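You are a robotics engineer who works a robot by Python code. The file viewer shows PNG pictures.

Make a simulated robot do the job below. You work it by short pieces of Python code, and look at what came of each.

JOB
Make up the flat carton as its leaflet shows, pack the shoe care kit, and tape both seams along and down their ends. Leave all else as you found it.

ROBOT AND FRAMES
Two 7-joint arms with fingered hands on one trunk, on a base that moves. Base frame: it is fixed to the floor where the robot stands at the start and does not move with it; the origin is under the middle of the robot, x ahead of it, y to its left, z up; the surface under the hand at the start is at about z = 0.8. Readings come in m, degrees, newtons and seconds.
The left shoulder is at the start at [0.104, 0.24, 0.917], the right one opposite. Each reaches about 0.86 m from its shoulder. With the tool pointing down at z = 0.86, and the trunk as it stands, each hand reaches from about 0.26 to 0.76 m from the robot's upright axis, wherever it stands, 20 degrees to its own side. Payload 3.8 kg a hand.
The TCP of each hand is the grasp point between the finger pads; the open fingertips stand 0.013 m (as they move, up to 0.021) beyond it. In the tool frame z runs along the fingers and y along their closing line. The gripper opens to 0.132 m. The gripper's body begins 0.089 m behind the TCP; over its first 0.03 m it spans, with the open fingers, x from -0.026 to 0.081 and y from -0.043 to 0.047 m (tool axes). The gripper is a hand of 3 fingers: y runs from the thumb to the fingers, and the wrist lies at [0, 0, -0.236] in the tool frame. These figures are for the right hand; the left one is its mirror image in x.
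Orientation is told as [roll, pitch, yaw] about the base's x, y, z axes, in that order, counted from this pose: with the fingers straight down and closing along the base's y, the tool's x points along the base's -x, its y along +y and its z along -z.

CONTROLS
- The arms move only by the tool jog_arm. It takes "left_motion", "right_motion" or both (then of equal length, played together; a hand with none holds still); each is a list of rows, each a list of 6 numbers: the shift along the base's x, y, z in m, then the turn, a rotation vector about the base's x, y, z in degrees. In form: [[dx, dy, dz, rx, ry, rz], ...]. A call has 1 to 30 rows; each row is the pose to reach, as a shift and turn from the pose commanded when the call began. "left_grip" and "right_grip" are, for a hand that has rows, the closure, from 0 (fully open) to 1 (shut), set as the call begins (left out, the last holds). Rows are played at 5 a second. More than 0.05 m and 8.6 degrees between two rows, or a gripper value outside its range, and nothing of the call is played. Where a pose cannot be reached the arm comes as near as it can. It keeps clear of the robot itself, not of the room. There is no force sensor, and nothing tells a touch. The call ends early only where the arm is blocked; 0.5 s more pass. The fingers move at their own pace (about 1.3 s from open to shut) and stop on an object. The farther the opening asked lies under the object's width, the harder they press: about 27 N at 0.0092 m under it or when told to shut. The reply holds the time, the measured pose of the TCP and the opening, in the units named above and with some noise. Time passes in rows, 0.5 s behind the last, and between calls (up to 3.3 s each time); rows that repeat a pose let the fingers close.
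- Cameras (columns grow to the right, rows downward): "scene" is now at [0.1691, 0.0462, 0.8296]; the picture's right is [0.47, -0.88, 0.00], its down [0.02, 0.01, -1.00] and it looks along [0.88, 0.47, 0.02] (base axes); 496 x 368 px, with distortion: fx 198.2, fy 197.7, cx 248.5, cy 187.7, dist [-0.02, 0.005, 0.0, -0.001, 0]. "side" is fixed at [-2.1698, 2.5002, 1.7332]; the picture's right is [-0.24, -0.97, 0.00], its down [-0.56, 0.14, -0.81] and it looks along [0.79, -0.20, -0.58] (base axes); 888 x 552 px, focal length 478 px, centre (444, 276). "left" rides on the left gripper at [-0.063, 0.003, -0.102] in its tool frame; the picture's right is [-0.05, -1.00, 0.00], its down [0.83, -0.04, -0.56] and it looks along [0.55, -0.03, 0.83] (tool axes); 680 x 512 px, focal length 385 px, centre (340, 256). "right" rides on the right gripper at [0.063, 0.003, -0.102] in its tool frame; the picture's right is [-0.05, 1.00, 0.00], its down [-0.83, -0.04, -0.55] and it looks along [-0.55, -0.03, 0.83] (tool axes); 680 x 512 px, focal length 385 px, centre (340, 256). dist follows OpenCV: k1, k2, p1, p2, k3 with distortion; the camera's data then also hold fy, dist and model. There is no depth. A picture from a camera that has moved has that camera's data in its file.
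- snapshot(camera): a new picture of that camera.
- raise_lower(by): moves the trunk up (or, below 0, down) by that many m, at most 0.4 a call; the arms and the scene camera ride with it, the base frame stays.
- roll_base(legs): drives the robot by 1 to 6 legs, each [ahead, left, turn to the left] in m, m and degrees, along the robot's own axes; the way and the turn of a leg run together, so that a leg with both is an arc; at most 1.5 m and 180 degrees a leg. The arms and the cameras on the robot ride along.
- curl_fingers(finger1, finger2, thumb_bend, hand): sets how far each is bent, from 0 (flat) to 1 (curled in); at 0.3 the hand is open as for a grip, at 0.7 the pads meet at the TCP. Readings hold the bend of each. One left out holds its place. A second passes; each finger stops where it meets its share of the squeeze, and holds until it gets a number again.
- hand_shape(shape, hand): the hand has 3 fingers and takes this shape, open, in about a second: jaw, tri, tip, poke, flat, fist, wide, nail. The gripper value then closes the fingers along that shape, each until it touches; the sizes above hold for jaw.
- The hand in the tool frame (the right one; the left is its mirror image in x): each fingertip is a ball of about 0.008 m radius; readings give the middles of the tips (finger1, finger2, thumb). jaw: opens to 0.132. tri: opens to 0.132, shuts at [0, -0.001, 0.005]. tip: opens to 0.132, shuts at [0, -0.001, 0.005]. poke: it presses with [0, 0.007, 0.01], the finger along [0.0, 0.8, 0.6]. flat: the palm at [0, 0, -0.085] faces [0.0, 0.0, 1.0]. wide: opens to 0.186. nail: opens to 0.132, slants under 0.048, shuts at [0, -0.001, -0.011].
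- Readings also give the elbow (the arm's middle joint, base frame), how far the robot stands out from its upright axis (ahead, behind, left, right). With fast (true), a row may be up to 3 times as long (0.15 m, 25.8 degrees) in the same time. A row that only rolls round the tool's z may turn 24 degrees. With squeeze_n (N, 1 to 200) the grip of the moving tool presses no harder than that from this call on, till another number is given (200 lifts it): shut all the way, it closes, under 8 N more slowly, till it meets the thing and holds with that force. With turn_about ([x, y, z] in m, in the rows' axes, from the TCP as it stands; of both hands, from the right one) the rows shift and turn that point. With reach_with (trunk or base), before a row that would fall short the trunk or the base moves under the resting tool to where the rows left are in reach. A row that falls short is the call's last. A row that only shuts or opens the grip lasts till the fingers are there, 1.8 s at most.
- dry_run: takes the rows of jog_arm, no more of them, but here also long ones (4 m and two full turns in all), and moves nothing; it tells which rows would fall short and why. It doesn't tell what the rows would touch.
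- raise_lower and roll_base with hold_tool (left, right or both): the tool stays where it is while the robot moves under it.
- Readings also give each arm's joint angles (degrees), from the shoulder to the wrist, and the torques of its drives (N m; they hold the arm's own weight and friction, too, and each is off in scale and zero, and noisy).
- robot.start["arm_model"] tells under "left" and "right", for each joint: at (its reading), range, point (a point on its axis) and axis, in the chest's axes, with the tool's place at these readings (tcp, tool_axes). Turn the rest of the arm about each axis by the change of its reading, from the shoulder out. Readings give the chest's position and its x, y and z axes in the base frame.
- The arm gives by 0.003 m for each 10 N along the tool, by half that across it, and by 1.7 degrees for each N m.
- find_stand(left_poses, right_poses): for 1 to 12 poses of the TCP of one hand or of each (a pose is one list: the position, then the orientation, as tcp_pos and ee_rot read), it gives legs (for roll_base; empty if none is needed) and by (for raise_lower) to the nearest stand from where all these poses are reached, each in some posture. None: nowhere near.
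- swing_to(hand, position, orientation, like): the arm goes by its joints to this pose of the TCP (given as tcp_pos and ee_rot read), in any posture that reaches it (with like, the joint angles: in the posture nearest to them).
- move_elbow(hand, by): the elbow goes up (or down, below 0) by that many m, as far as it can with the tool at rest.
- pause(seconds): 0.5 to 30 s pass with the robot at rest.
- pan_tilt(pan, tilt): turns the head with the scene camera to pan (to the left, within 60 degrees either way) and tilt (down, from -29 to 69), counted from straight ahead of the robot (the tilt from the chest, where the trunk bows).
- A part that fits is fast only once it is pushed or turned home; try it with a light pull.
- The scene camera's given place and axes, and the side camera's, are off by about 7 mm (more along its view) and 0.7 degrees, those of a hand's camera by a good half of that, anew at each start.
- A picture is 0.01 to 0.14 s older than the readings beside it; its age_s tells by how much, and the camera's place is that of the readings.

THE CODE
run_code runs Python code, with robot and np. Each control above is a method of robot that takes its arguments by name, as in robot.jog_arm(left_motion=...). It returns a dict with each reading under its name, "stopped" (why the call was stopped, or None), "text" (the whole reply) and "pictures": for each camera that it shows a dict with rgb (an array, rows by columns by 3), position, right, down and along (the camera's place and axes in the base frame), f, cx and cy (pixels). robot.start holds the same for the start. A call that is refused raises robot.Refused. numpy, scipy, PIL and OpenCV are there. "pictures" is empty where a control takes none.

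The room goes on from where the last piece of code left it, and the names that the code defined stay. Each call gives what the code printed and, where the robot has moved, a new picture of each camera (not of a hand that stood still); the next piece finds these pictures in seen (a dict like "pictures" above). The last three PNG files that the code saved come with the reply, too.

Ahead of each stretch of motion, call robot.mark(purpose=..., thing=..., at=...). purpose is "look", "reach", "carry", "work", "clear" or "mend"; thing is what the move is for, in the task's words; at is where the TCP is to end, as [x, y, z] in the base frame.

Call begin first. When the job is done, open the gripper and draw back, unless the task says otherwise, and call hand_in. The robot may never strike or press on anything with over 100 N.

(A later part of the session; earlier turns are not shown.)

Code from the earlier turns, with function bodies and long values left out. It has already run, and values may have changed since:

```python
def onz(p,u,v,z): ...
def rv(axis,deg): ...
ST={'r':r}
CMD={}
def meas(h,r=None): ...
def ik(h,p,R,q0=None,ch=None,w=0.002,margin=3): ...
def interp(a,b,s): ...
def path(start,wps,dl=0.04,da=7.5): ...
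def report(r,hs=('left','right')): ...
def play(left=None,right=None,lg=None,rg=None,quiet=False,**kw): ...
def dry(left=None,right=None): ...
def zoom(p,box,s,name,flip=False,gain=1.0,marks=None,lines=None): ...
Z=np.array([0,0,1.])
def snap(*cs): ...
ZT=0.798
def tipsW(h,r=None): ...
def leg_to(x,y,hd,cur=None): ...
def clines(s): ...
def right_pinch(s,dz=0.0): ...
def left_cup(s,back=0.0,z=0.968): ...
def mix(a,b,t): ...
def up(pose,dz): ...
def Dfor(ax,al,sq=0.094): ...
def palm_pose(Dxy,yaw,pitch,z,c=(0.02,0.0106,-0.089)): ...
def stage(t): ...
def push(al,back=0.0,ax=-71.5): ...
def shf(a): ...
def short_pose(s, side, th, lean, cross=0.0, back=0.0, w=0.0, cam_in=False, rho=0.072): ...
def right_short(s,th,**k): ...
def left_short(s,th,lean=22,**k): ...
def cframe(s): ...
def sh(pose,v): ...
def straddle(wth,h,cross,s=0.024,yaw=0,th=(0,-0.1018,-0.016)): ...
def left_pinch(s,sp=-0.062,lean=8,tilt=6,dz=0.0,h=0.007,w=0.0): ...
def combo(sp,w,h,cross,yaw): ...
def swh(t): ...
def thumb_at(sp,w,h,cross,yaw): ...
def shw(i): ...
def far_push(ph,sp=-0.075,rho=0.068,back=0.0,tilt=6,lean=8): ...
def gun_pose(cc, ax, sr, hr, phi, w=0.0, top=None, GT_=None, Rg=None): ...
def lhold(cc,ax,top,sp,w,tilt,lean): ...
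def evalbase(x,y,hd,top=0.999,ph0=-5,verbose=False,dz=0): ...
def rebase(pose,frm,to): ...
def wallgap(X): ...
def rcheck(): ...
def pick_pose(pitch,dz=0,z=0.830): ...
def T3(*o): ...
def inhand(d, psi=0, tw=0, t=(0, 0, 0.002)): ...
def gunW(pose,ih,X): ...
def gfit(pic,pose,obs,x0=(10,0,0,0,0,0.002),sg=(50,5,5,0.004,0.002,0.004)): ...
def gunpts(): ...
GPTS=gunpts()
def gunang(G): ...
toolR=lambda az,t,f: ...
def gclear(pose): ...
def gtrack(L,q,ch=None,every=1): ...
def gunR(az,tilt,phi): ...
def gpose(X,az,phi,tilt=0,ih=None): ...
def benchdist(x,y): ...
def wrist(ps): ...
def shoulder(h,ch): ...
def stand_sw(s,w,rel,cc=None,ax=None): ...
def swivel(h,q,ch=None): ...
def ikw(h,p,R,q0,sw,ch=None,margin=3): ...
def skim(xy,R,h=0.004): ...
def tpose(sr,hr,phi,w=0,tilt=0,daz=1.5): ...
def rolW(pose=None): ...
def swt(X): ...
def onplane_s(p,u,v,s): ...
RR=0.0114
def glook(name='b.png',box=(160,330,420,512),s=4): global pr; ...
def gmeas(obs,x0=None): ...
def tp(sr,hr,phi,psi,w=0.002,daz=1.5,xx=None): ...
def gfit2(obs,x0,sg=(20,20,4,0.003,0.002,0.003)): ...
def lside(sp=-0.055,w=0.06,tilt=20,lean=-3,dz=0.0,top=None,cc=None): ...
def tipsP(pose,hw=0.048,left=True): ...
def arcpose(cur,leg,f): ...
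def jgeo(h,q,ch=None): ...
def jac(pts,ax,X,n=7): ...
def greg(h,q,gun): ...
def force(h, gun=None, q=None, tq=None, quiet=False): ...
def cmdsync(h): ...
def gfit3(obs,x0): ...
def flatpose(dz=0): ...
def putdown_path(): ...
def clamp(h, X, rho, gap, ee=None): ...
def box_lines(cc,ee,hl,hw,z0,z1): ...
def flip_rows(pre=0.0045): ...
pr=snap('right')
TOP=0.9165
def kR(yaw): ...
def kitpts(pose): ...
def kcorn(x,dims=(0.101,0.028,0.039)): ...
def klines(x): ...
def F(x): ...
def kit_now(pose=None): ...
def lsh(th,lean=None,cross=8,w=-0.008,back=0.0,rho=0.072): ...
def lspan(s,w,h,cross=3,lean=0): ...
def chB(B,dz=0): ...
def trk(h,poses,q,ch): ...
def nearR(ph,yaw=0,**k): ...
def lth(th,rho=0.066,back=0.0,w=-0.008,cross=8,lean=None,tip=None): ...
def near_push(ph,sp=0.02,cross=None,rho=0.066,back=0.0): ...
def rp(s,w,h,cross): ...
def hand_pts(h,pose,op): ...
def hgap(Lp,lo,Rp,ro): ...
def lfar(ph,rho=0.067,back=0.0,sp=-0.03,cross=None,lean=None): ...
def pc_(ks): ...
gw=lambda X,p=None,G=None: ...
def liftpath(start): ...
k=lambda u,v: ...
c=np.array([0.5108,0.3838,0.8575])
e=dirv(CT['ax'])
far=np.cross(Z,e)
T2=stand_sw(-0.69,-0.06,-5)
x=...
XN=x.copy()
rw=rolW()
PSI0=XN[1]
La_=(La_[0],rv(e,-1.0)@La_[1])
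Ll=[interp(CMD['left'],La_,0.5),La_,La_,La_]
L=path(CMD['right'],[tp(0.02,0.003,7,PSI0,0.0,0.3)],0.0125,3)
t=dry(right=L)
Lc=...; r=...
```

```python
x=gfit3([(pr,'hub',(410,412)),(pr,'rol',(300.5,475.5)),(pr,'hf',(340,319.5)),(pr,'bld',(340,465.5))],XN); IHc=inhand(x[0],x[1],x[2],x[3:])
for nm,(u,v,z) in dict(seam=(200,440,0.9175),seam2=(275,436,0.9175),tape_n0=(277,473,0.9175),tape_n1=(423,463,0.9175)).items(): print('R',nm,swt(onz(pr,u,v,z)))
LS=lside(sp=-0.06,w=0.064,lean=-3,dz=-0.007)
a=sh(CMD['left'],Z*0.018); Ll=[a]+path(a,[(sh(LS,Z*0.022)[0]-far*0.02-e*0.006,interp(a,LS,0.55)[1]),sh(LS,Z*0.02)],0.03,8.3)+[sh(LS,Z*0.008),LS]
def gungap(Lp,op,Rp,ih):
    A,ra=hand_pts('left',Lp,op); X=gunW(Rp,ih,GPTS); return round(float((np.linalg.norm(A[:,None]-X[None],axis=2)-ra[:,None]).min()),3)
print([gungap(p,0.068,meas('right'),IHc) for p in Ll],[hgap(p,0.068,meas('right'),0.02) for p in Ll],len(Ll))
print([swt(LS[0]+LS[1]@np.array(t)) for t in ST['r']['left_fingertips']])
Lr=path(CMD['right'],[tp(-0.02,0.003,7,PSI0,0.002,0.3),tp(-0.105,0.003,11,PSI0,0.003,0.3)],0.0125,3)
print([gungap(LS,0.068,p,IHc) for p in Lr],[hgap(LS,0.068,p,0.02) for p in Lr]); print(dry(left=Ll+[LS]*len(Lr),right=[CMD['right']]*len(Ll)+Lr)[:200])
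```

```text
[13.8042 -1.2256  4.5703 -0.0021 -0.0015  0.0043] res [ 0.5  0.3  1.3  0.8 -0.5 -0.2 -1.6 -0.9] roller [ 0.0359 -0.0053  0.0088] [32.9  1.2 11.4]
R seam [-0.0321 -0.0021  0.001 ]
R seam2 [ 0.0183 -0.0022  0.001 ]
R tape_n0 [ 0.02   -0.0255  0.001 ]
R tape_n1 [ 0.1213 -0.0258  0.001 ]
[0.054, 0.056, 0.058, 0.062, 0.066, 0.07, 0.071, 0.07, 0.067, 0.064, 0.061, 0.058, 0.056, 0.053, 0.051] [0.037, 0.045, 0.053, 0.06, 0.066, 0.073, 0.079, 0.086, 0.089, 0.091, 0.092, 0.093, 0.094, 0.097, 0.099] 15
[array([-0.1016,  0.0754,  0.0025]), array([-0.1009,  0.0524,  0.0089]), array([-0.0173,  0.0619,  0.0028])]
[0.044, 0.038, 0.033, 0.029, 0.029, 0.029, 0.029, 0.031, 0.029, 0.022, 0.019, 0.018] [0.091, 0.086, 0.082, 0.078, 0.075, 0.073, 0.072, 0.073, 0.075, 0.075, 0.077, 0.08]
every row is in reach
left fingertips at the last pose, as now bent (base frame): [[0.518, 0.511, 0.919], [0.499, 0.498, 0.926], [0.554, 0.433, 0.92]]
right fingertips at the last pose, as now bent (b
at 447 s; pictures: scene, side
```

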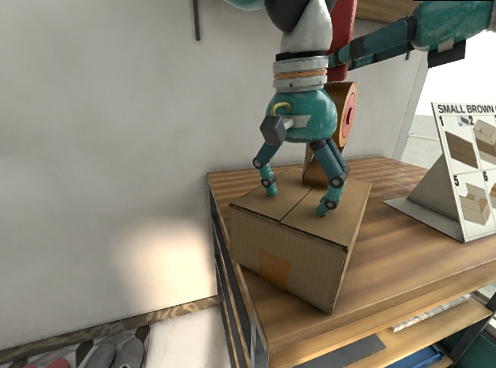

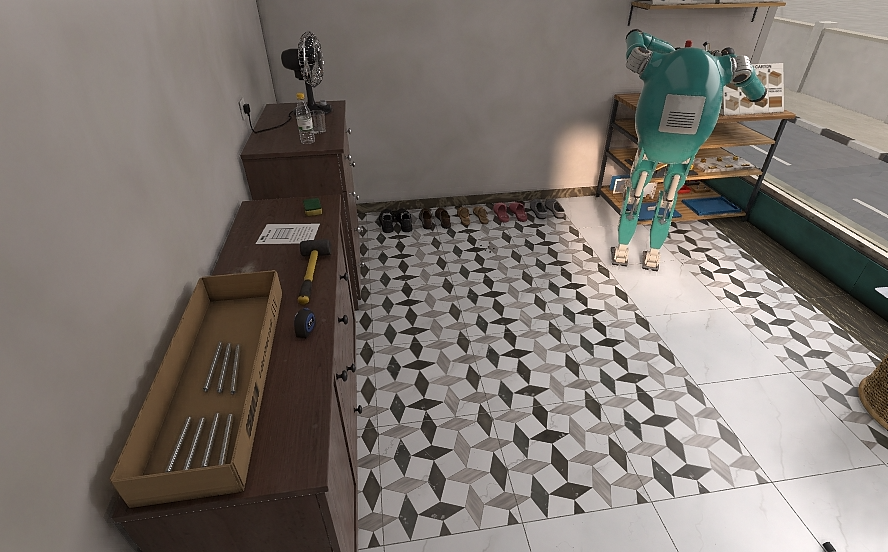

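```python
robot.mark(purpose='work',thing='hold the carton beside the seam',at=[float(v) for v in LS[0]])
r=play(left=Ll); print([swt(t) for t in tipsW('left')]); force('left'); f=force('right')
if f[2]>6 and not ST['bad']:
    Lr=path(CMD['right'],[tp(-0.03,0.003,7,PSI0,0.0025,0.3),tp(-0.115,0.003,8,PSI0,0.004,0.3)],0.0125,3)
    robot.mark(purpose='work',thing='tape the top seam',at=[float(v) for v in Lr[-1][0]])
    r=play(right=Lr); force('left'); force('right')
glook(box=(200,330,500,512),s=3.4); S_=snap('scene')['scene']; zoom(S_,(190,120,390,320),4.8,'s.png',gain=1.5)
```

```text
left tcp [0.5325 0.4697 0.9311] rpy [3.0, 20.1, 33.5] err mm [0.9 0.7 7.1] deg 0.4 w 0.0673 
   q [92.2, 35.8, -79.0, 66.0, -67.4, 79.0, 18.2] elb [0.5191, 0.7882, 1.1858] tq [16.54, 1.32, 3.5, 0.8, -0.43, -0.44, 0.07]
t 450.6 stopped None {} chest [0.057, 0.7023, 1.1791] base [0.0706, 0.695, -29.8]
[array([-0.1029,  0.0757,  0.0083]), array([-0.1009,  0.0532,  0.0161]), array([-0.0174,  0.0632,  0.0098])]
left force s,w,z [-2.1  1.3 11.1]
right force s,w,z [ 0.6 -0.7 11.2]
right tcp [0.4536 0.4709 1.1216] rpy [37.4, 72.6, -115.3] err mm [-1.2  0.9  7.4] deg 0.9 w 0.0188 
   q [43.6, 39.6, -20.4, 133.4, 51.8, -56.6, 95.1] elb [0.0639, 0.2309, 0.9901] tq [7.82, 4.69, 2.11, 0.87, 0.39, -0.31, -0.01]
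t 453.7 stopped None {} chest [0.0571, 0.7022, 1.179] base [0.0706, 0.695, -29.8]
left force s,w,z [-4.7  1.1 11.5]
right force s,w,z [ 0.6 -1.4 10.6]
roller (old hold) [-0.1145  0.0058  0.0103] tips [[0.0122, 0.0147, 0.0037], [-0.0117, 0.0148, 0.0057], [0.0004, -0.0182, 0.003]] w 0.0188
at 454 s; pictures: scene, right, left, side, b.png, s.png
```

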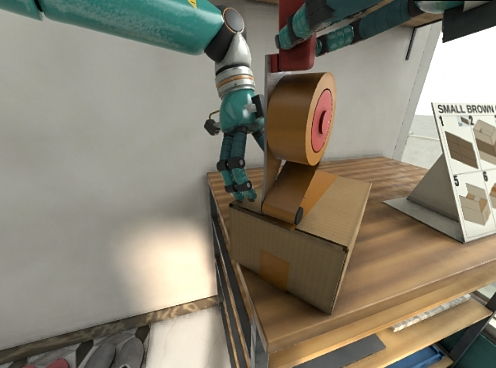

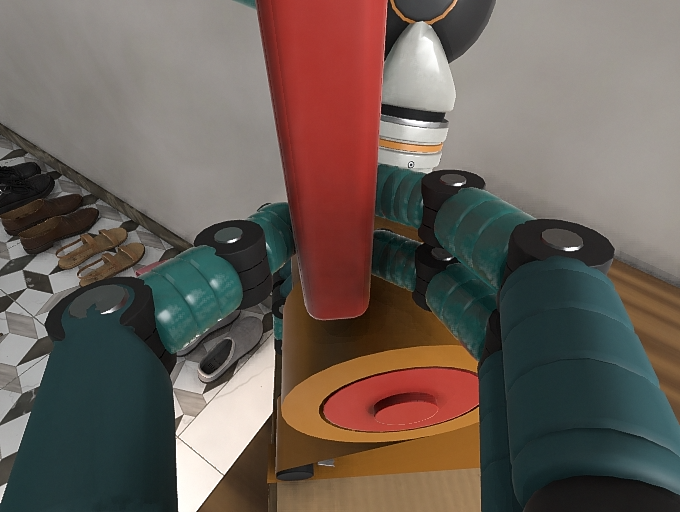

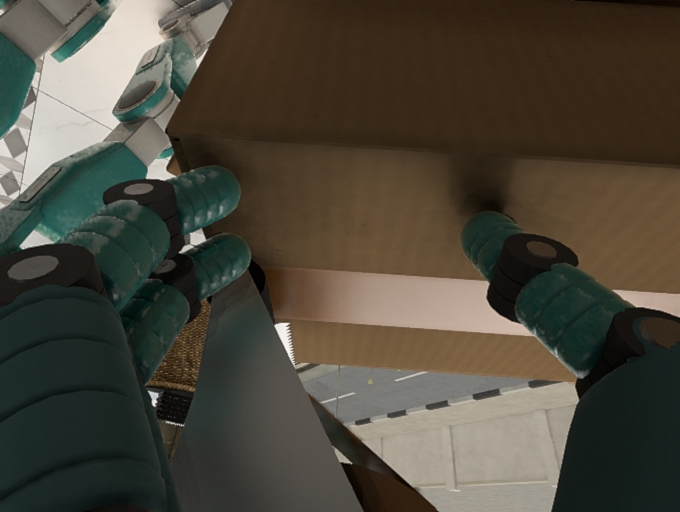

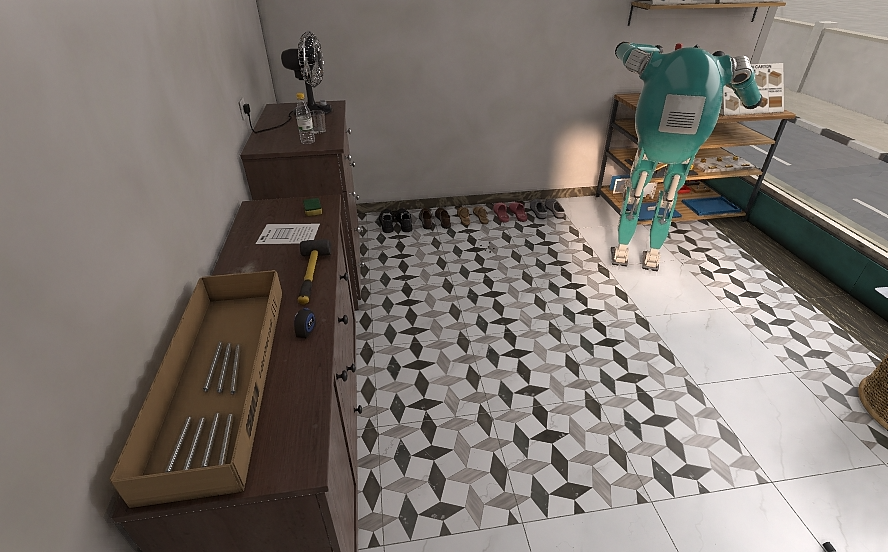

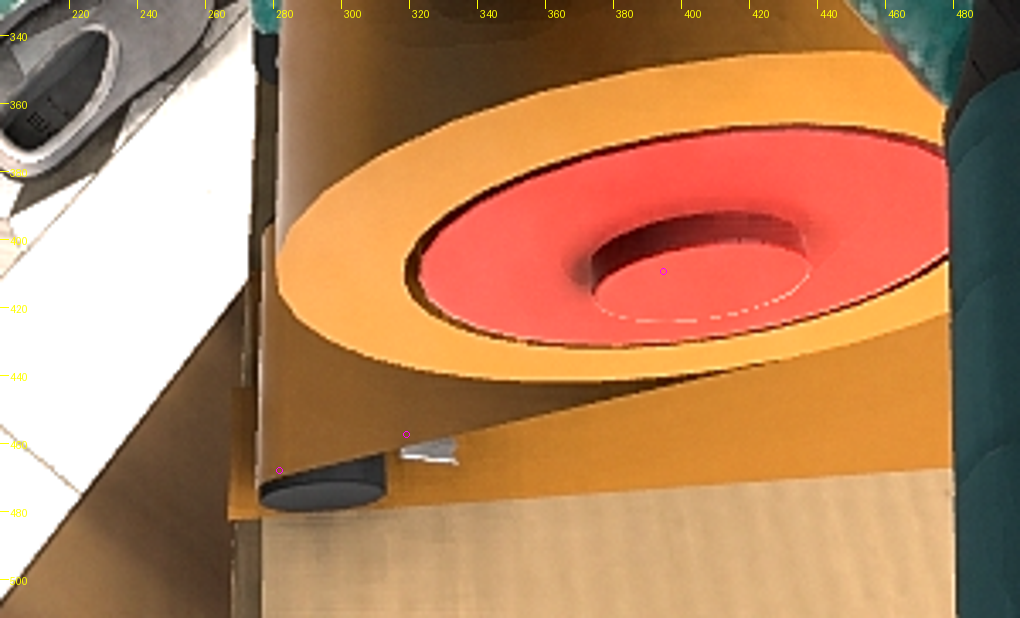

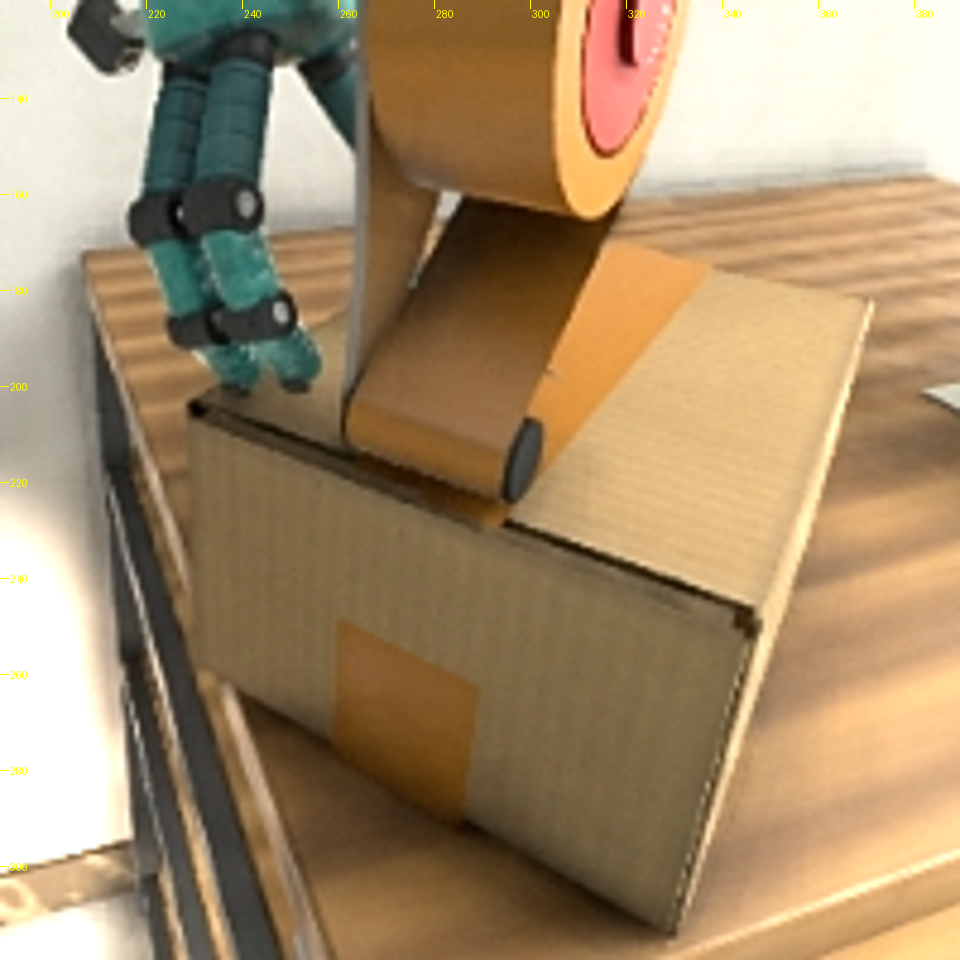

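```python
x=gfit3([(pr,'hub',(405.5,412.5)),(pr,'rol',(294.5,475)),(pr,'hf',(338,319.5)),(pr,'bld',(334,465.5))],XN)
print([swt(onz(pr,*uv,0.9135)) for uv in [(268,508),(267,470),(268,445)]],[swt(onz(pr,*uv,0.9175)) for uv in [(267,482.5),(478,468),(277,500)]])
cur=ST['r']['robot x, y, heading']; leg=leg_to(*T2); qq=ST['r']['right_joint angles']; ql=ST['r']['left_joint angles']; ok=True
for f in np.linspace(0.125,1,8):
    B=arcpose(cur,leg,f); ch=chB(B); qq,e1,e2=ik('right',*meas('right'),qq,ch); ql,e3,e4=ik('left',*meas('left'),ql,ch); print(np.round(qq),round(e1,1),np.round(ql),round(e3,1),round(benchdist(*B[:2]),2)); ok&=e1<1 and e3<1
if ok:
    robot.mark(purpose='work',thing='tape the top seam',at=[float(v) for v in CMD['right'][0]])
    r=robot.roll_base(legs=[leg],hold_tool='both'); ST['r']=r; report(r); print([swt(t) for t in tipsW('left')]); force('left'); force('right')
    glook(box=(200,330,500,512),s=3.4)
```

```text
[14.0993 -0.2999  4.6648 -0.0024 -0.0011  0.0041] res [ 1.2  0.4  0.9  0.9 -1.1 -0.4 -1.5 -1.2] roller [-0.1057  0.0006  0.01  ] [33.2  0.8 10.7]
[array([-0.1225, -0.0386, -0.003 ]), array([-0.1238, -0.0169, -0.003 ]), array([-0.1236, -0.0012, -0.003 ])] [array([-0.1235, -0.0251,  0.001 ]), array([ 0.0238, -0.0256,  0.001 ]), array([-0.117 , -0.0353,  0.001 ])]
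[ 47.  39. -22. 127.  59. -53.  88.] 0.0 [ 92.  37. -79.  63. -67.  79.  18.] 0.0 0.37
[ 50.  38. -23. 119.  67. -51.  79.] 0.0 [ 92.  37. -79.  60. -67.  79.  19.] 0.0 0.39
[ 53.  36. -23. 112.  75. -50.  69.] 0.0 [ 91.  38. -79.  57. -67.  79.  19.] 0.0 0.41
[ 56.  33. -24. 104.  83. -52.  60.] 0.0 [ 91.  38. -79.  54. -66.  79.  19.] 0.0 0.42
[ 59.  30. -23.  95.  89. -54.  51.] 0.0 [ 91.  39. -79.  52. -66.  79.  20.] 0.0 0.44
[ 63.  26. -23.  86.  94. -58.  42.] 0.0 [ 90.  40. -79.  49. -66.  79.  21.] 0.0 0.46
[ 67.  23. -22.  76.  98. -61.  34.] 0.0 [ 90.  41. -79.  47. -66.  79.  21.] 0.0 0.48
[ 72.  19. -22.  64. 101. -66.  26.] 0.0 [ 90.  42. -79.  45. -65.  78.  22.] 0.0 0.5
left tcp [0.528  0.4684 0.9301] rpy [2.9, 19.9, 32.8] err mm [-3.6 -0.6  6.1] deg 0.4 w 0.0667 
   q [89.4, 41.8, -78.0, 44.4, -65.9, 78.6, 21.8] elb [0.5386, 0.7902, 1.1829] tq [16.04, 0.94, 2.95, 0.98, -0.12, 0.1, -0.04]
right tcp [0.4501 0.471  1.1215] rpy [37.4, 72.2, -115.3] err mm [-4.7  1.   7.3] deg 0.8 w 0.0188 
   q [73.0, 19.7, -24.5, 63.6, 103.6, -64.0, 25.1] elb [0.0025, 0.5126, 1.0722] tq [13.79, 4.54, 2.39, 2.78, -0.31, -0.34, 0.05]
t 459.3 stopped None {} chest [0.0724, 0.9418, 1.1785] base [0.0765, 0.9316, -61.7]
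[array([-0.1026,  0.0718,  0.0079]), array([-0.1024,  0.0492,  0.015 ]), array([-0.0179,  0.0586,  0.0072])]
left force s,w,z [ 0.6  2.  10.7]
right force s,w,z [0.8 0.8 8.7]
roller (old hold) [-0.1158  0.0018  0.0102] tips [[0.0122, 0.0147, 0.0037], [-0.0117, 0.0148, 0.0057], [0.0004, -0.0182, 0.003]] w 0.0188
at 459 s; pictures: scene, right, side, b.png
```

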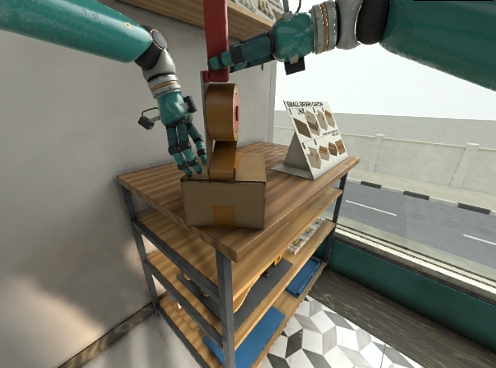

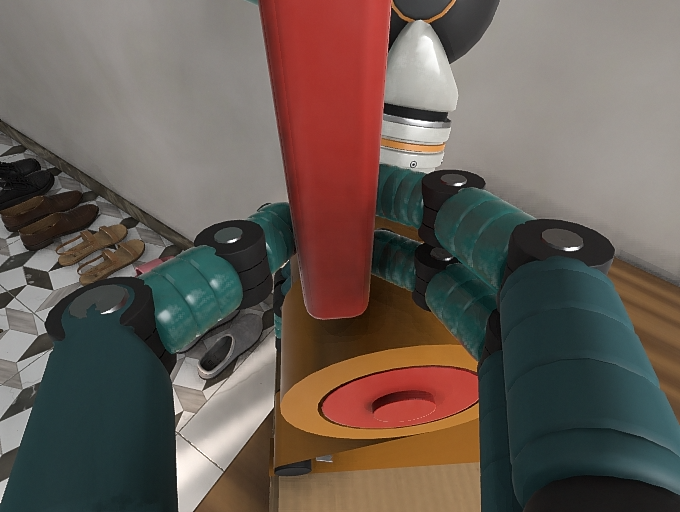

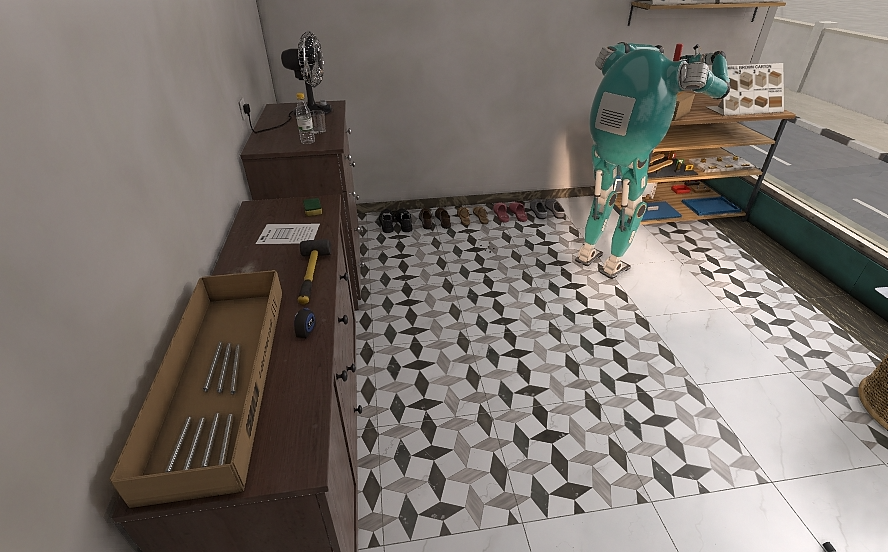

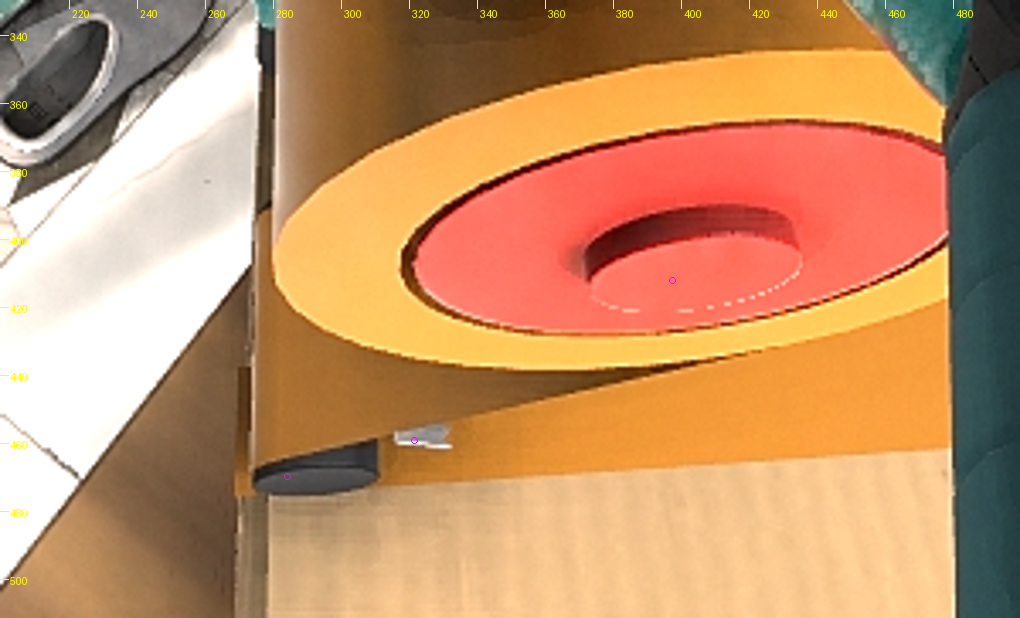

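```python
cmdsync('right'); cmdsync('left')
x=gfit3([(pr,'hub',(403.5,410)),(pr,'rol',(292.5,470.5)),(pr,'hf',(337,318.5)),(pr,'bld',(332,461))],XN); XN=x.copy(); IH=inhand(x[0],x[1],x[2],x[3:])
cr=[swt(onz(pr,*uv,0.9135)) for uv in [(268.3,508),(268.7,476),(269.5,438)]]; print(cr,[swt(onz(pr,*uv,0.9175)) for uv in [(269,475.5),(478,461.5),(269.7,437)]])
SN=float(np.mean([a[0] for a in cr])); print(SN,swt(rolW(CMD['right'])),gunang(CMD['right'][1]@IH[1]))
S_=snap('scene')['scene']; zoom(S_,(160,130,290,250),7,'s.png',gain=1.6,lines=box_lines(c,e,0.1225,0.0865,ZT,TOP),marks=gunW(meas('right'),IH,[[0.188,0.037,0.025],[0.188,0.037,-0.025]]))
WW=0.0005
Wp=[tp(-0.116,0.0055,24,1.0,WW,0.6),tp(-0.125,0.0065,42,2.5,WW,1.3),tp(SN-RR+0.003,0.003,70,4,WW,2),tp(SN-RR+0.005,-0.009,100,5,WW,2.3)]
L=path(CMD['right'],Wp,0.03,6); print(len(L),dry(right=L)[:30]); gtrack(L,ST['r']['right_joint angles'],every=4)
print([gungap(meas('left'),0.068,p,IH) for p in L])
```

```text
right cmd-meas mm [ 1.4 -1.3 -1.7] cmd-oldcmd [-3.3 -0.3  5.6]
left cmd-meas mm [0.6 0.4 1.2] cmd-oldcmd [-3.  -0.2  7.3]
[14.8448  0.2384  4.7231 -0.0016 -0.0022  0.0053] res [ 0.8  0.4  1.1  0.7 -0.4  0.2 -1.6 -1. ] roller [-0.1097  0.0005  0.0101] [33.4  0.3 10.5]
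[array([-0.1251, -0.0417, -0.003 ]), array([-0.1254, -0.0236, -0.003 ]), array([-0.1256,  0.0004, -0.003 ])] [array([-0.1252, -0.0241,  0.001 ]), array([ 0.0232, -0.0241,  0.001 ]), array([-0.1255, -0.0001,  0.001 ])]
-0.12536666666666665 [-0.1079  0.0009  0.0084] [33.4  0.3 10.5]
18 every row is in reach
right fi
0 [0.441 0.484 1.117] [ 69.  21. -25.  72. 101. -61.  25.] 0.0 0.0 {'leaf': 0.376, 'shelf': 0.409, 'table': 0.293} elb [-0.01  0.52  1.06] {'z': np.float64(0.108), 'leaf': 0.325, 'shelf': 0.342, 'win': np.float64(0.809)}
4 [0.402 0.541 1.102] [ 56.  25. -26.  96.  93. -53.  18.] 0.0 0.0 {'leaf': 0.441, 'shelf': 0.462, 'table': 1.0} elb [-0.07  0.53  1.  ] {'z': np.float64(0.108), 'leaf': 0.364, 'shelf': 0.381, 'win': np.float64(0.844)}
8 [0.365 0.592 1.063] [ 42.  26. -28. 110.  87. -45.  -1.] 0.0 0.0 {'leaf': 0.492, 'shelf': 0.523, 'table': 1.0} elb [-0.12  0.57  0.94] {'z': np.float64(0.112), 'leaf': 0.383, 'shelf': 0.408, 'win': np.float64(0.87)}
12 [0.336 0.633 1.003] [ 27.  23. -29. 114.  93. -40. -41.] 0.0 0.0 {'leaf': 0.523, 'shelf': 0.591, 'table': 1.0} elb [-0.16  0.64  0.9 ] {'z': np.float64(0.117), 'leaf': 0.388, 'shelf': 0.448, 'win': np.float64(0.874)}
16 [0.325 0.647 0.93 ] [ 17.  15. -26. 102. 105. -49. -88.] 0.0 0.0 {'leaf': 0.516, 'shelf': 0.648, 'table': 1.0} elb [-0.15  0.71  0.87] {'z': np.float64(0.102), 'leaf': 0.391, 'shelf': 0.49, 'win': np.float64(0.876)}
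17 [0.322 0.651 0.912] [ 15.  13. -25.  99. 108. -52. -99.] 0.0 0.0 {'leaf': 0.514, 'shelf': 0.663, 'table': 1.0} elb [-0.15  0.72  0.86] {'z': np.float64(0.074), 'leaf': 0.395, 'shelf': 0.503, 'win': np.float64(0.88)}
[0.012, 0.012, 0.013, 0.013, 0.013, 0.013, 0.013, 0.013, 0.013, 0.013, 0.014, 0.017, 0.015, 0.014, 0.014, 0.015, 0.016, 0.019]
at 459 s; pictures: scene, side, s.png
```

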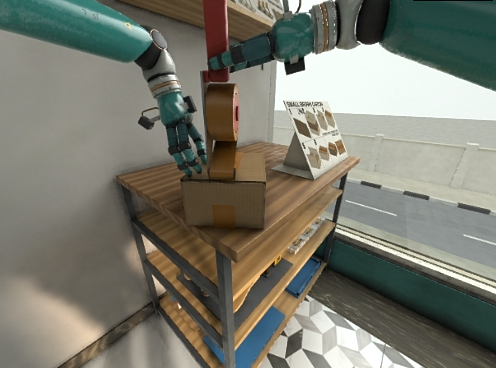

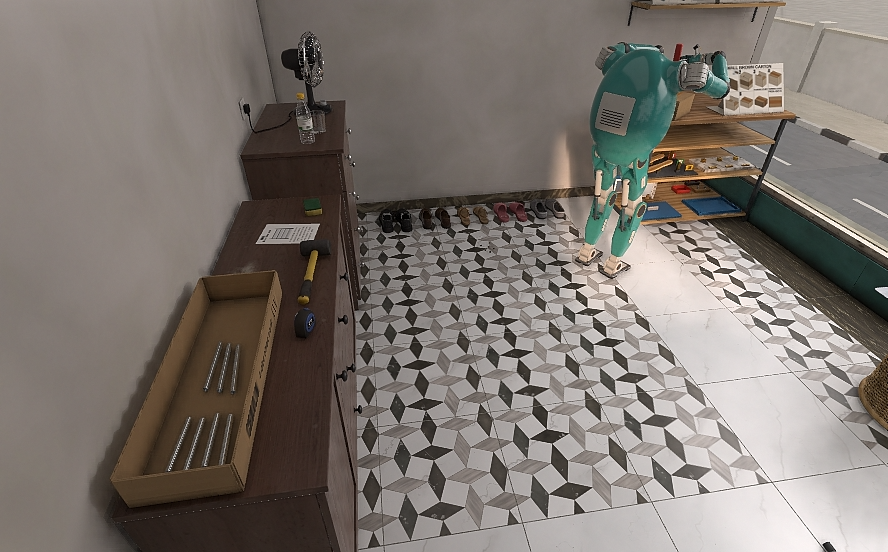

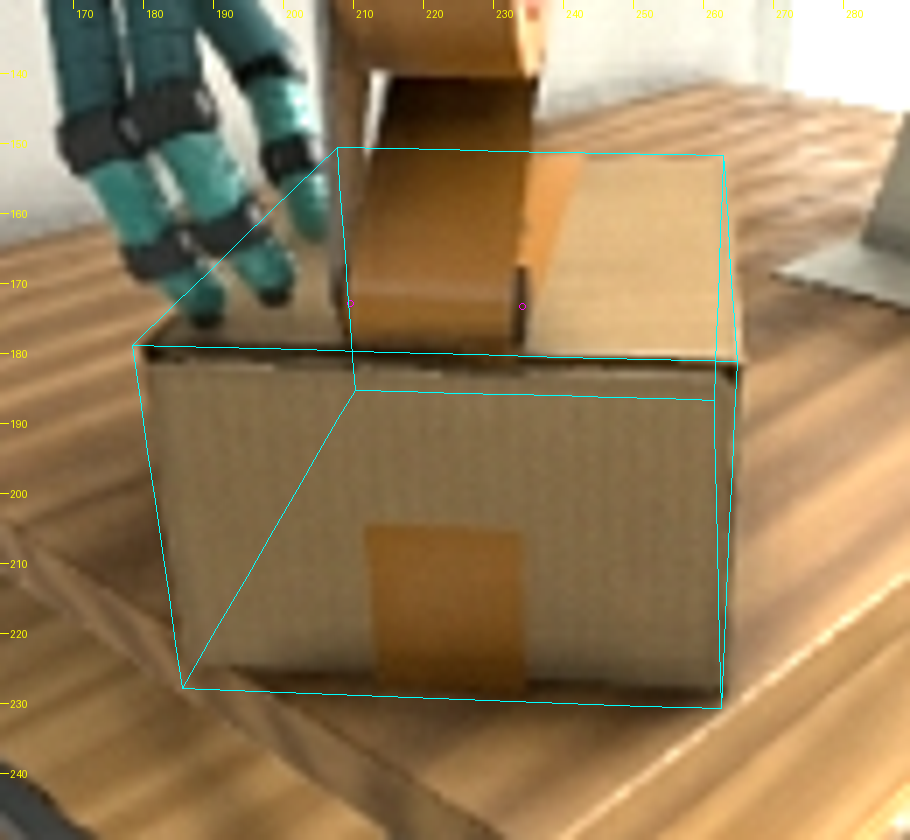

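```python
a=sh(CMD['left'],-Z*0.009+far*0.002)
L=[sh(CMD['right'],-Z*0.004)]+L
robot.mark(purpose='work',thing='tape down the near end',at=[float(v) for v in tp(SN-RR+0.005,-0.068,101,5,WW,2.3)[0]])
r=play(left=[a]*len(L),right=L); force('right'); force('left'); print([swt(t) for t in tipsW('left')])
glook(box=(200,330,460,512),s=4); S_=snap('scene')['scene']; zoom(S_,(150,130,300,260),6,'s.png',gain=1.6)
```

```text
left tcp [0.5304 0.4675 0.9317] rpy [2.7, 20.3, 32.9] err mm [ 0.1 -2.4  9.4] deg 0.5 w 0.0682 
   q [89.3, 41.7, -77.8, 43.8, -65.8, 78.5, 21.4] elb [0.5363, 0.7906, 1.1816] tq [11.62, 2.41, 0.42, 1.08, -0.85, 0.5, -0.11]
right tcp [0.3199 0.6524 0.9137] rpy [98.8, -12.5, -70.1] err mm [-2.5  1.8  1.4] deg 0.8 w 0.0183 
   q [15.1, 13.2, -25.6, 98.8, 108.8, -51.6, -98.7] elb [-0.1472, 0.7223, 0.8644] tq [9.26, -1.69, 3.91, 7.87, 1.15, 1.05, -0.4]
t 463.6 stopped None {} chest [0.0721, 0.9417, 1.1785] base [0.0765, 0.9317, -61.7]
right force s,w,z [-1.4  2.5 -1.4]
left force s,w,z [ 1.3 -0.1 16.5]
[array([-0.1015,  0.0725,  0.0085]), array([-0.1003,  0.0506,  0.0166]), array([-0.0173,  0.0596,  0.0081])]
roller (old hold) [-0.1349 -0.0014  0.0061] tips [[0.0129, 0.0168, 0.0048], [-0.0118, 0.0135, 0.005], [0.0004, -0.0182, 0.003]] w 0.0183
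at 464 s; pictures: scene, right, side, b.png, s.png
```

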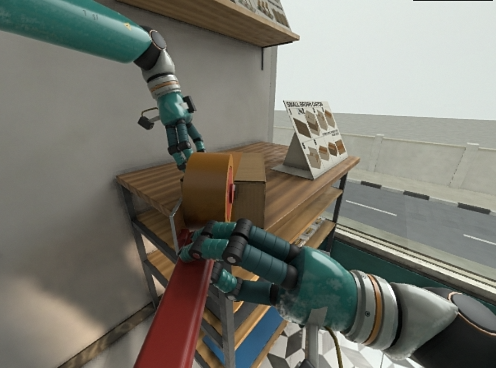

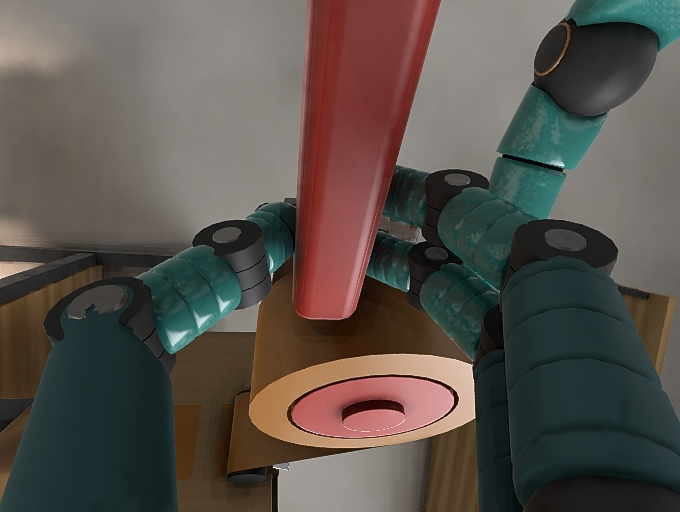

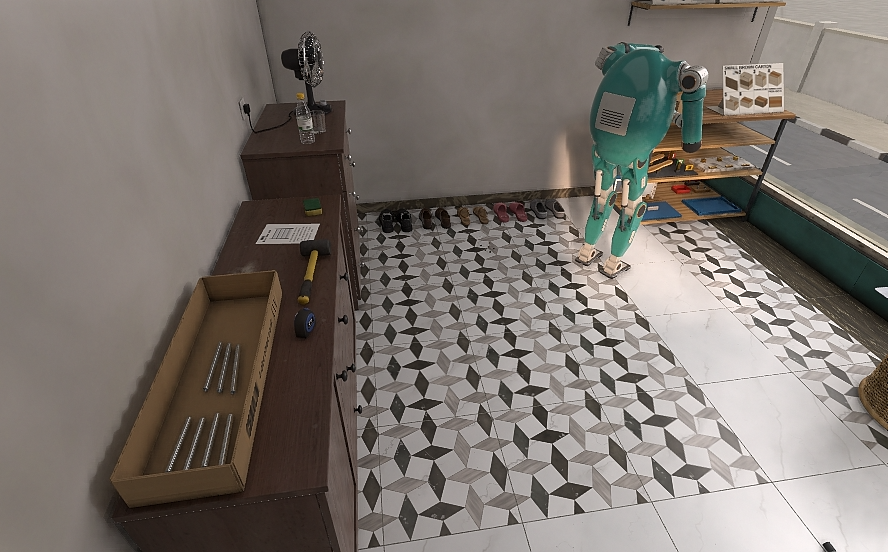

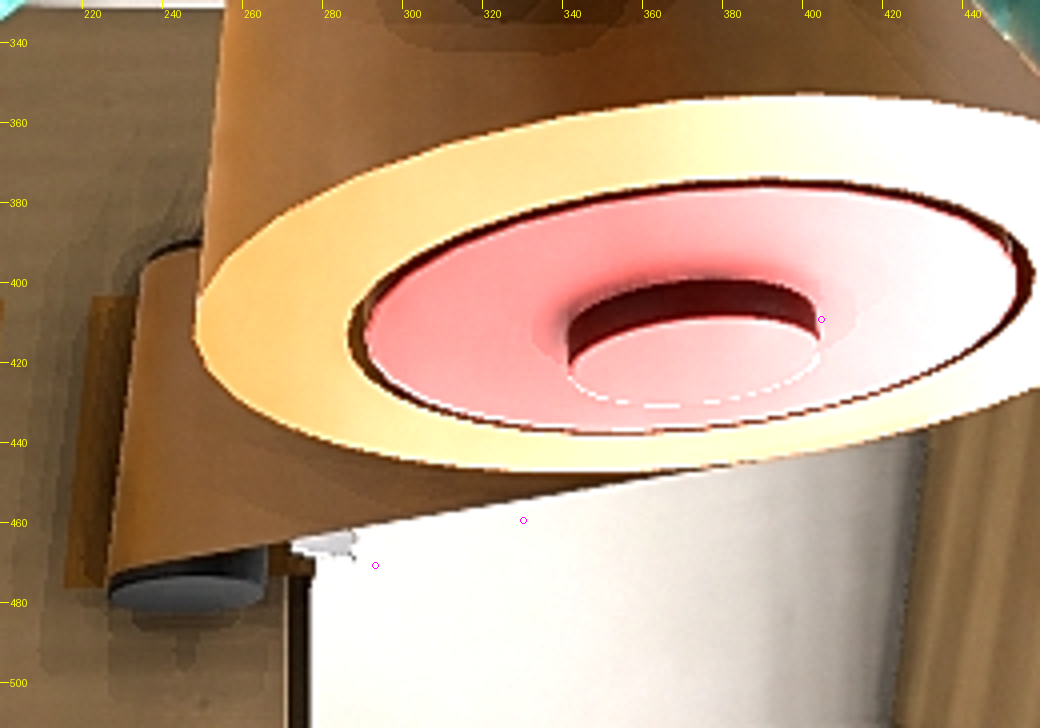

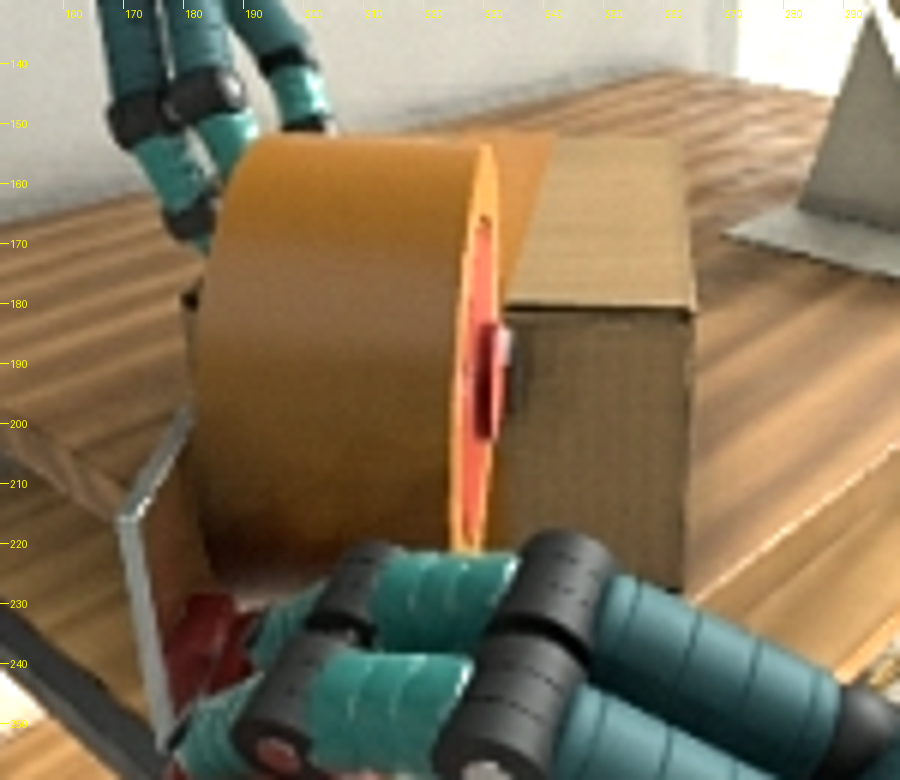

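```python
x=gfit3([(pr,'hub',(373,419.5)),(pr,'rol',(246,477.5)),(pr,'hf',(327,319.5)),(pr,'bld',(288,469))],XN); XN=x.copy(); IH=inhand(XN[0],XN[1],XN[2],XN[3:])
now=swt(rolW()); nc=swt(rolW(CMD['right'])); print(now,nc,[swt(onplane_s(pr,u,v,SN)) for u,v in ((215.5,476),(222.5,403),(270,473),(200,404),(193,478))])
a=tp(nc[0]+0.003,nc[2]-0.005,98,XN[1],0.0,2.3); b=tp(nc[0]+0.004,-0.066,100,XN[1]-1.5,0.0,2.3)
L=path(CMD['right'],[a],0.008,3)+path(a,[b],0.008,3)
d=dry(right=L); print(d[:20],len(L),gclear(L[-1]))
if d.startswith('every'):
    r=play(right=L); glook(box=(200,330,460,512)); force('right'); force('left')
```

```text
[13.1453  8.9952  3.9021 -0.0022 -0.0017  0.0052] res [ 2.2  0.4  0.   0.4 -1.2 -0.4 -1.2 -0.9] roller [-0.1352 -0.0038 -0.0229] [34.3 -1.6 95.2]
[-0.1352 -0.0038 -0.0229] [-0.132  -0.0034 -0.0221] [array([-0.1254, -0.0241, -0.0425]), array([-0.1254,  0.023 , -0.0426]), array([-0.1254, -0.0245, -0.0084]), array([-0.1254,  0.0227, -0.058 ]), array([-0.1254, -0.0244, -0.056 ])]
every row is in reac 8 {'z': np.float64(0.029), 'leaf': 0.389, 'shelf': 0.545, 'win': np.float64(0.877)}
right tcp [0.3219 0.6489 0.8549] rpy [98.0, -15.9, -68.7] err mm [-2.1  1.4  0.3] deg 0.2 w 0.0185 
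   q [15.6, 10.0, -24.0, 86.1, 111.9, -58.6, -113.0] elb [-0.1312, 0.7267, 0.8625] tq [9.47, -2.62, 3.31, 7.9, 1.52, 0.58, -0.23]
t 465.5 stopped None {} chest [0.0721, 0.9415, 1.1785] base [0.0765, 0.9317, -61.7]
roller (old hold) [-0.1306 -0.0003 -0.0713] tips [[0.0129, 0.0168, 0.0048], [-0.0118, 0.0135, 0.005], [0.0004, -0.0182, 0.003]] w 0.0185
right force s,w,z [-2.6  0.8 -0.6]
left force s,w,z [ 2.1 -0.1 16.7]
at 466 s; pictures: scene, right, side, b.png
```

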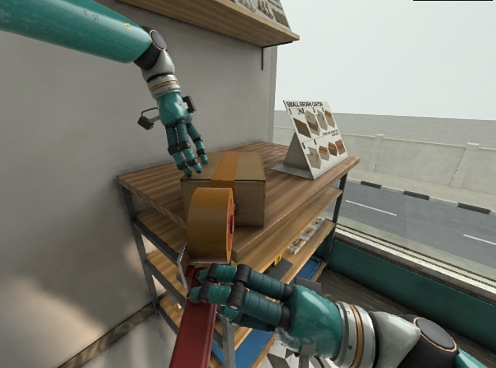

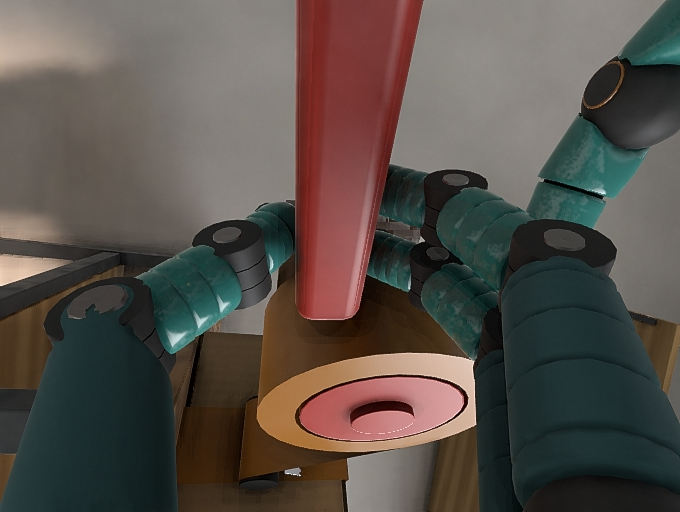

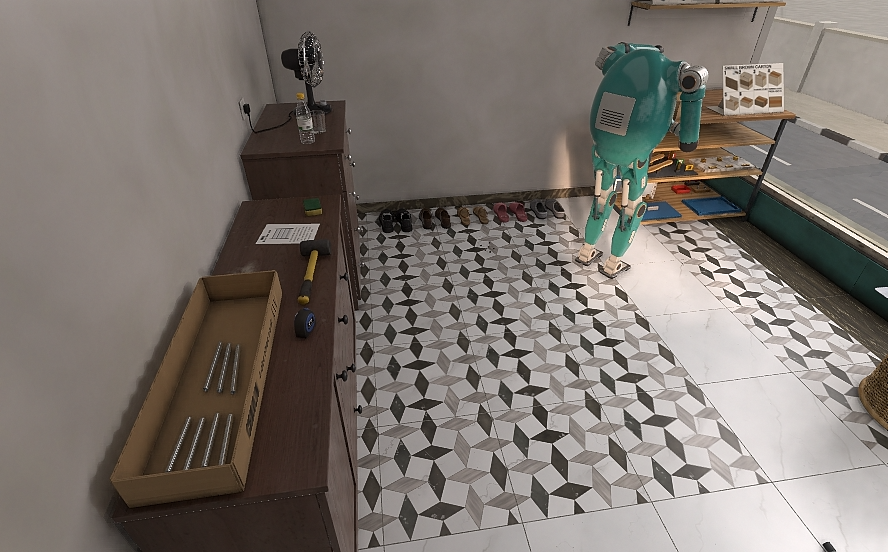

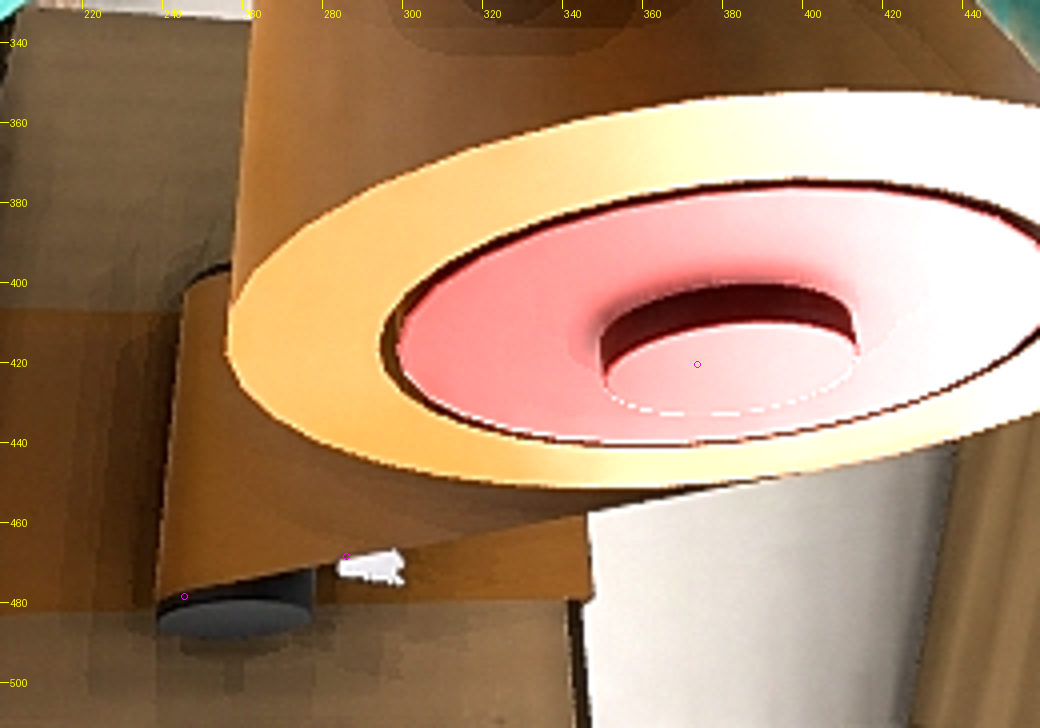

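```python
x=gfit3([(pr,'hub',(382,421)),(pr,'rol',(258,484)),(pr,'hf',(330,320)),(pr,'bld',(299.5,474.5))],XN); XN=x.copy(); IH=inhand(XN[0],XN[1],XN[2],XN[3:])
a=sh(CMD['right'],e*0.003-Z*0.004)
Wp=[tp(-0.135,-0.066,86,6.5,0.0,2.3),tp(-0.141,-0.064,58,5.5,0.0,2.3),tp(-0.16,-0.056,42,5,-0.003,2.3),tp(-0.235,-0.02,27,4.5,-0.05,2),tp(-0.26,0.04,20,4,-0.13,2)]
L=[a]+path(a,Wp,0.035,7.5)
gtrack(L,ST['r']['right_joint angles'],every=4); print([gungap(meas('left'),0.068,p,IH) for p in L])
d=dry(right=L); print(d[:20],len(L))
if d.startswith('every'):
    robot.mark(purpose='clear',thing='tape gun (cut the tape)',at=[float(v) for v in L[-1][0]])
    r=play(right=L); glook(box=(200,330,460,512)); force('right'); force('left'); S_=snap('scene')['scene']; zoom(S_,(150,130,300,260),6,'s.png',gain=1.6)
```

```text
[12.0472  6.6863  4.2374 -0.0023 -0.0013  0.006 ] res [ 1.6  0.4  0.2  0.5 -0.9  0.1 -1.1 -0.9] roller [-0.1302 -0.0039 -0.0634] [ 34.3  -0.1 100.5]
0 [0.326 0.645 0.851] [  16.   10.  -24.   85.  112.  -59. -114.] 0.0 0.0 {'leaf': 0.497, 'shelf': 0.698, 'table': 1.0} elb [-0.13  0.73  0.86] {'z': np.float64(0.021), 'leaf': 0.385, 'shelf': 0.545, 'win': np.float64(0.873)}
4 [0.335 0.631 0.944] [ 24.  20. -29. 104. 102. -46. -57.] 0.0 0.0 {'leaf': 0.5, 'shelf': 0.623, 'table': 1.0} elb [-0.15  0.66  0.89] {'z': np.float64(0.036), 'leaf': 0.394, 'shelf': 0.496, 'win': np.float64(0.883)}
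8 [0.355 0.602 1.014] [ 38.  27. -31. 107.  97. -44. -12.] 0.0 0.0 {'leaf': 0.486, 'shelf': 0.556, 'table': 1.0} elb [-0.13  0.59  0.93] {'z': np.float64(0.04), 'leaf': 0.412, 'shelf': 0.462, 'win': np.float64(0.894)}
12 [0.305 0.594 1.084] [ 43.  38. -26. 116. 100. -48.  23.] 0.0 0.0 {'leaf': 0.515, 'shelf': 0.559, 'table': 1.0} elb [-0.17  0.54  0.98] {'z': np.float64(0.081), 'leaf': 0.438, 'shelf': 0.48, 'win': np.float64(0.899)}
15 [0.238 0.552 1.149] [ 45.  48. -14. 116. 115. -57.  29.] 0.0 0.0 {'leaf': 0.534, 'shelf': 0.594, 'table': 1.0} elb [-0.21  0.53  1.02] {'z': np.float64(0.141), 'leaf': 0.443, 'shelf': 0.506, 'win': np.float64(0.859)}
[0.071, 0.071, 0.072, 0.063, 0.052, 0.044, 0.037, 0.035, 0.033, 0.032, 0.054, 0.076, 0.099, 0.125, 0.154, 0.184]
every row is in reac 16
right tcp [0.2365 0.5522 1.1486] rpy [67.5, 63.9, -83.8] err mm [-1.6  0.  -0.8] deg 0.4 w 0.0185 
   q [45.9, 51.0, -17.0, 116.2, 117.8, -54.0, 27.3] elb [-0.2215, 0.5214, 1.0395] tq [12.25, 6.29, 8.0, 1.74, 0.88, 1.52, -0.19]
t 469.9 stopped None {} chest [0.0722, 0.9414, 1.1785] base [0.0765, 0.9317, -61.7]
roller (old hold) [-0.2698 -0.1313  0.0381] tips [[0.0129, 0.0168, 0.0048], [-0.0118, 0.0135, 0.005], [0.0004, -0.0182, 0.003]] w 0.0185
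right force s,w,z [-0.5  0.7 -1.1]
left force s,w,z [ 1.9  0.1 16.5]
at 470 s; pictures: scene, right, side, b.png, s.png
```

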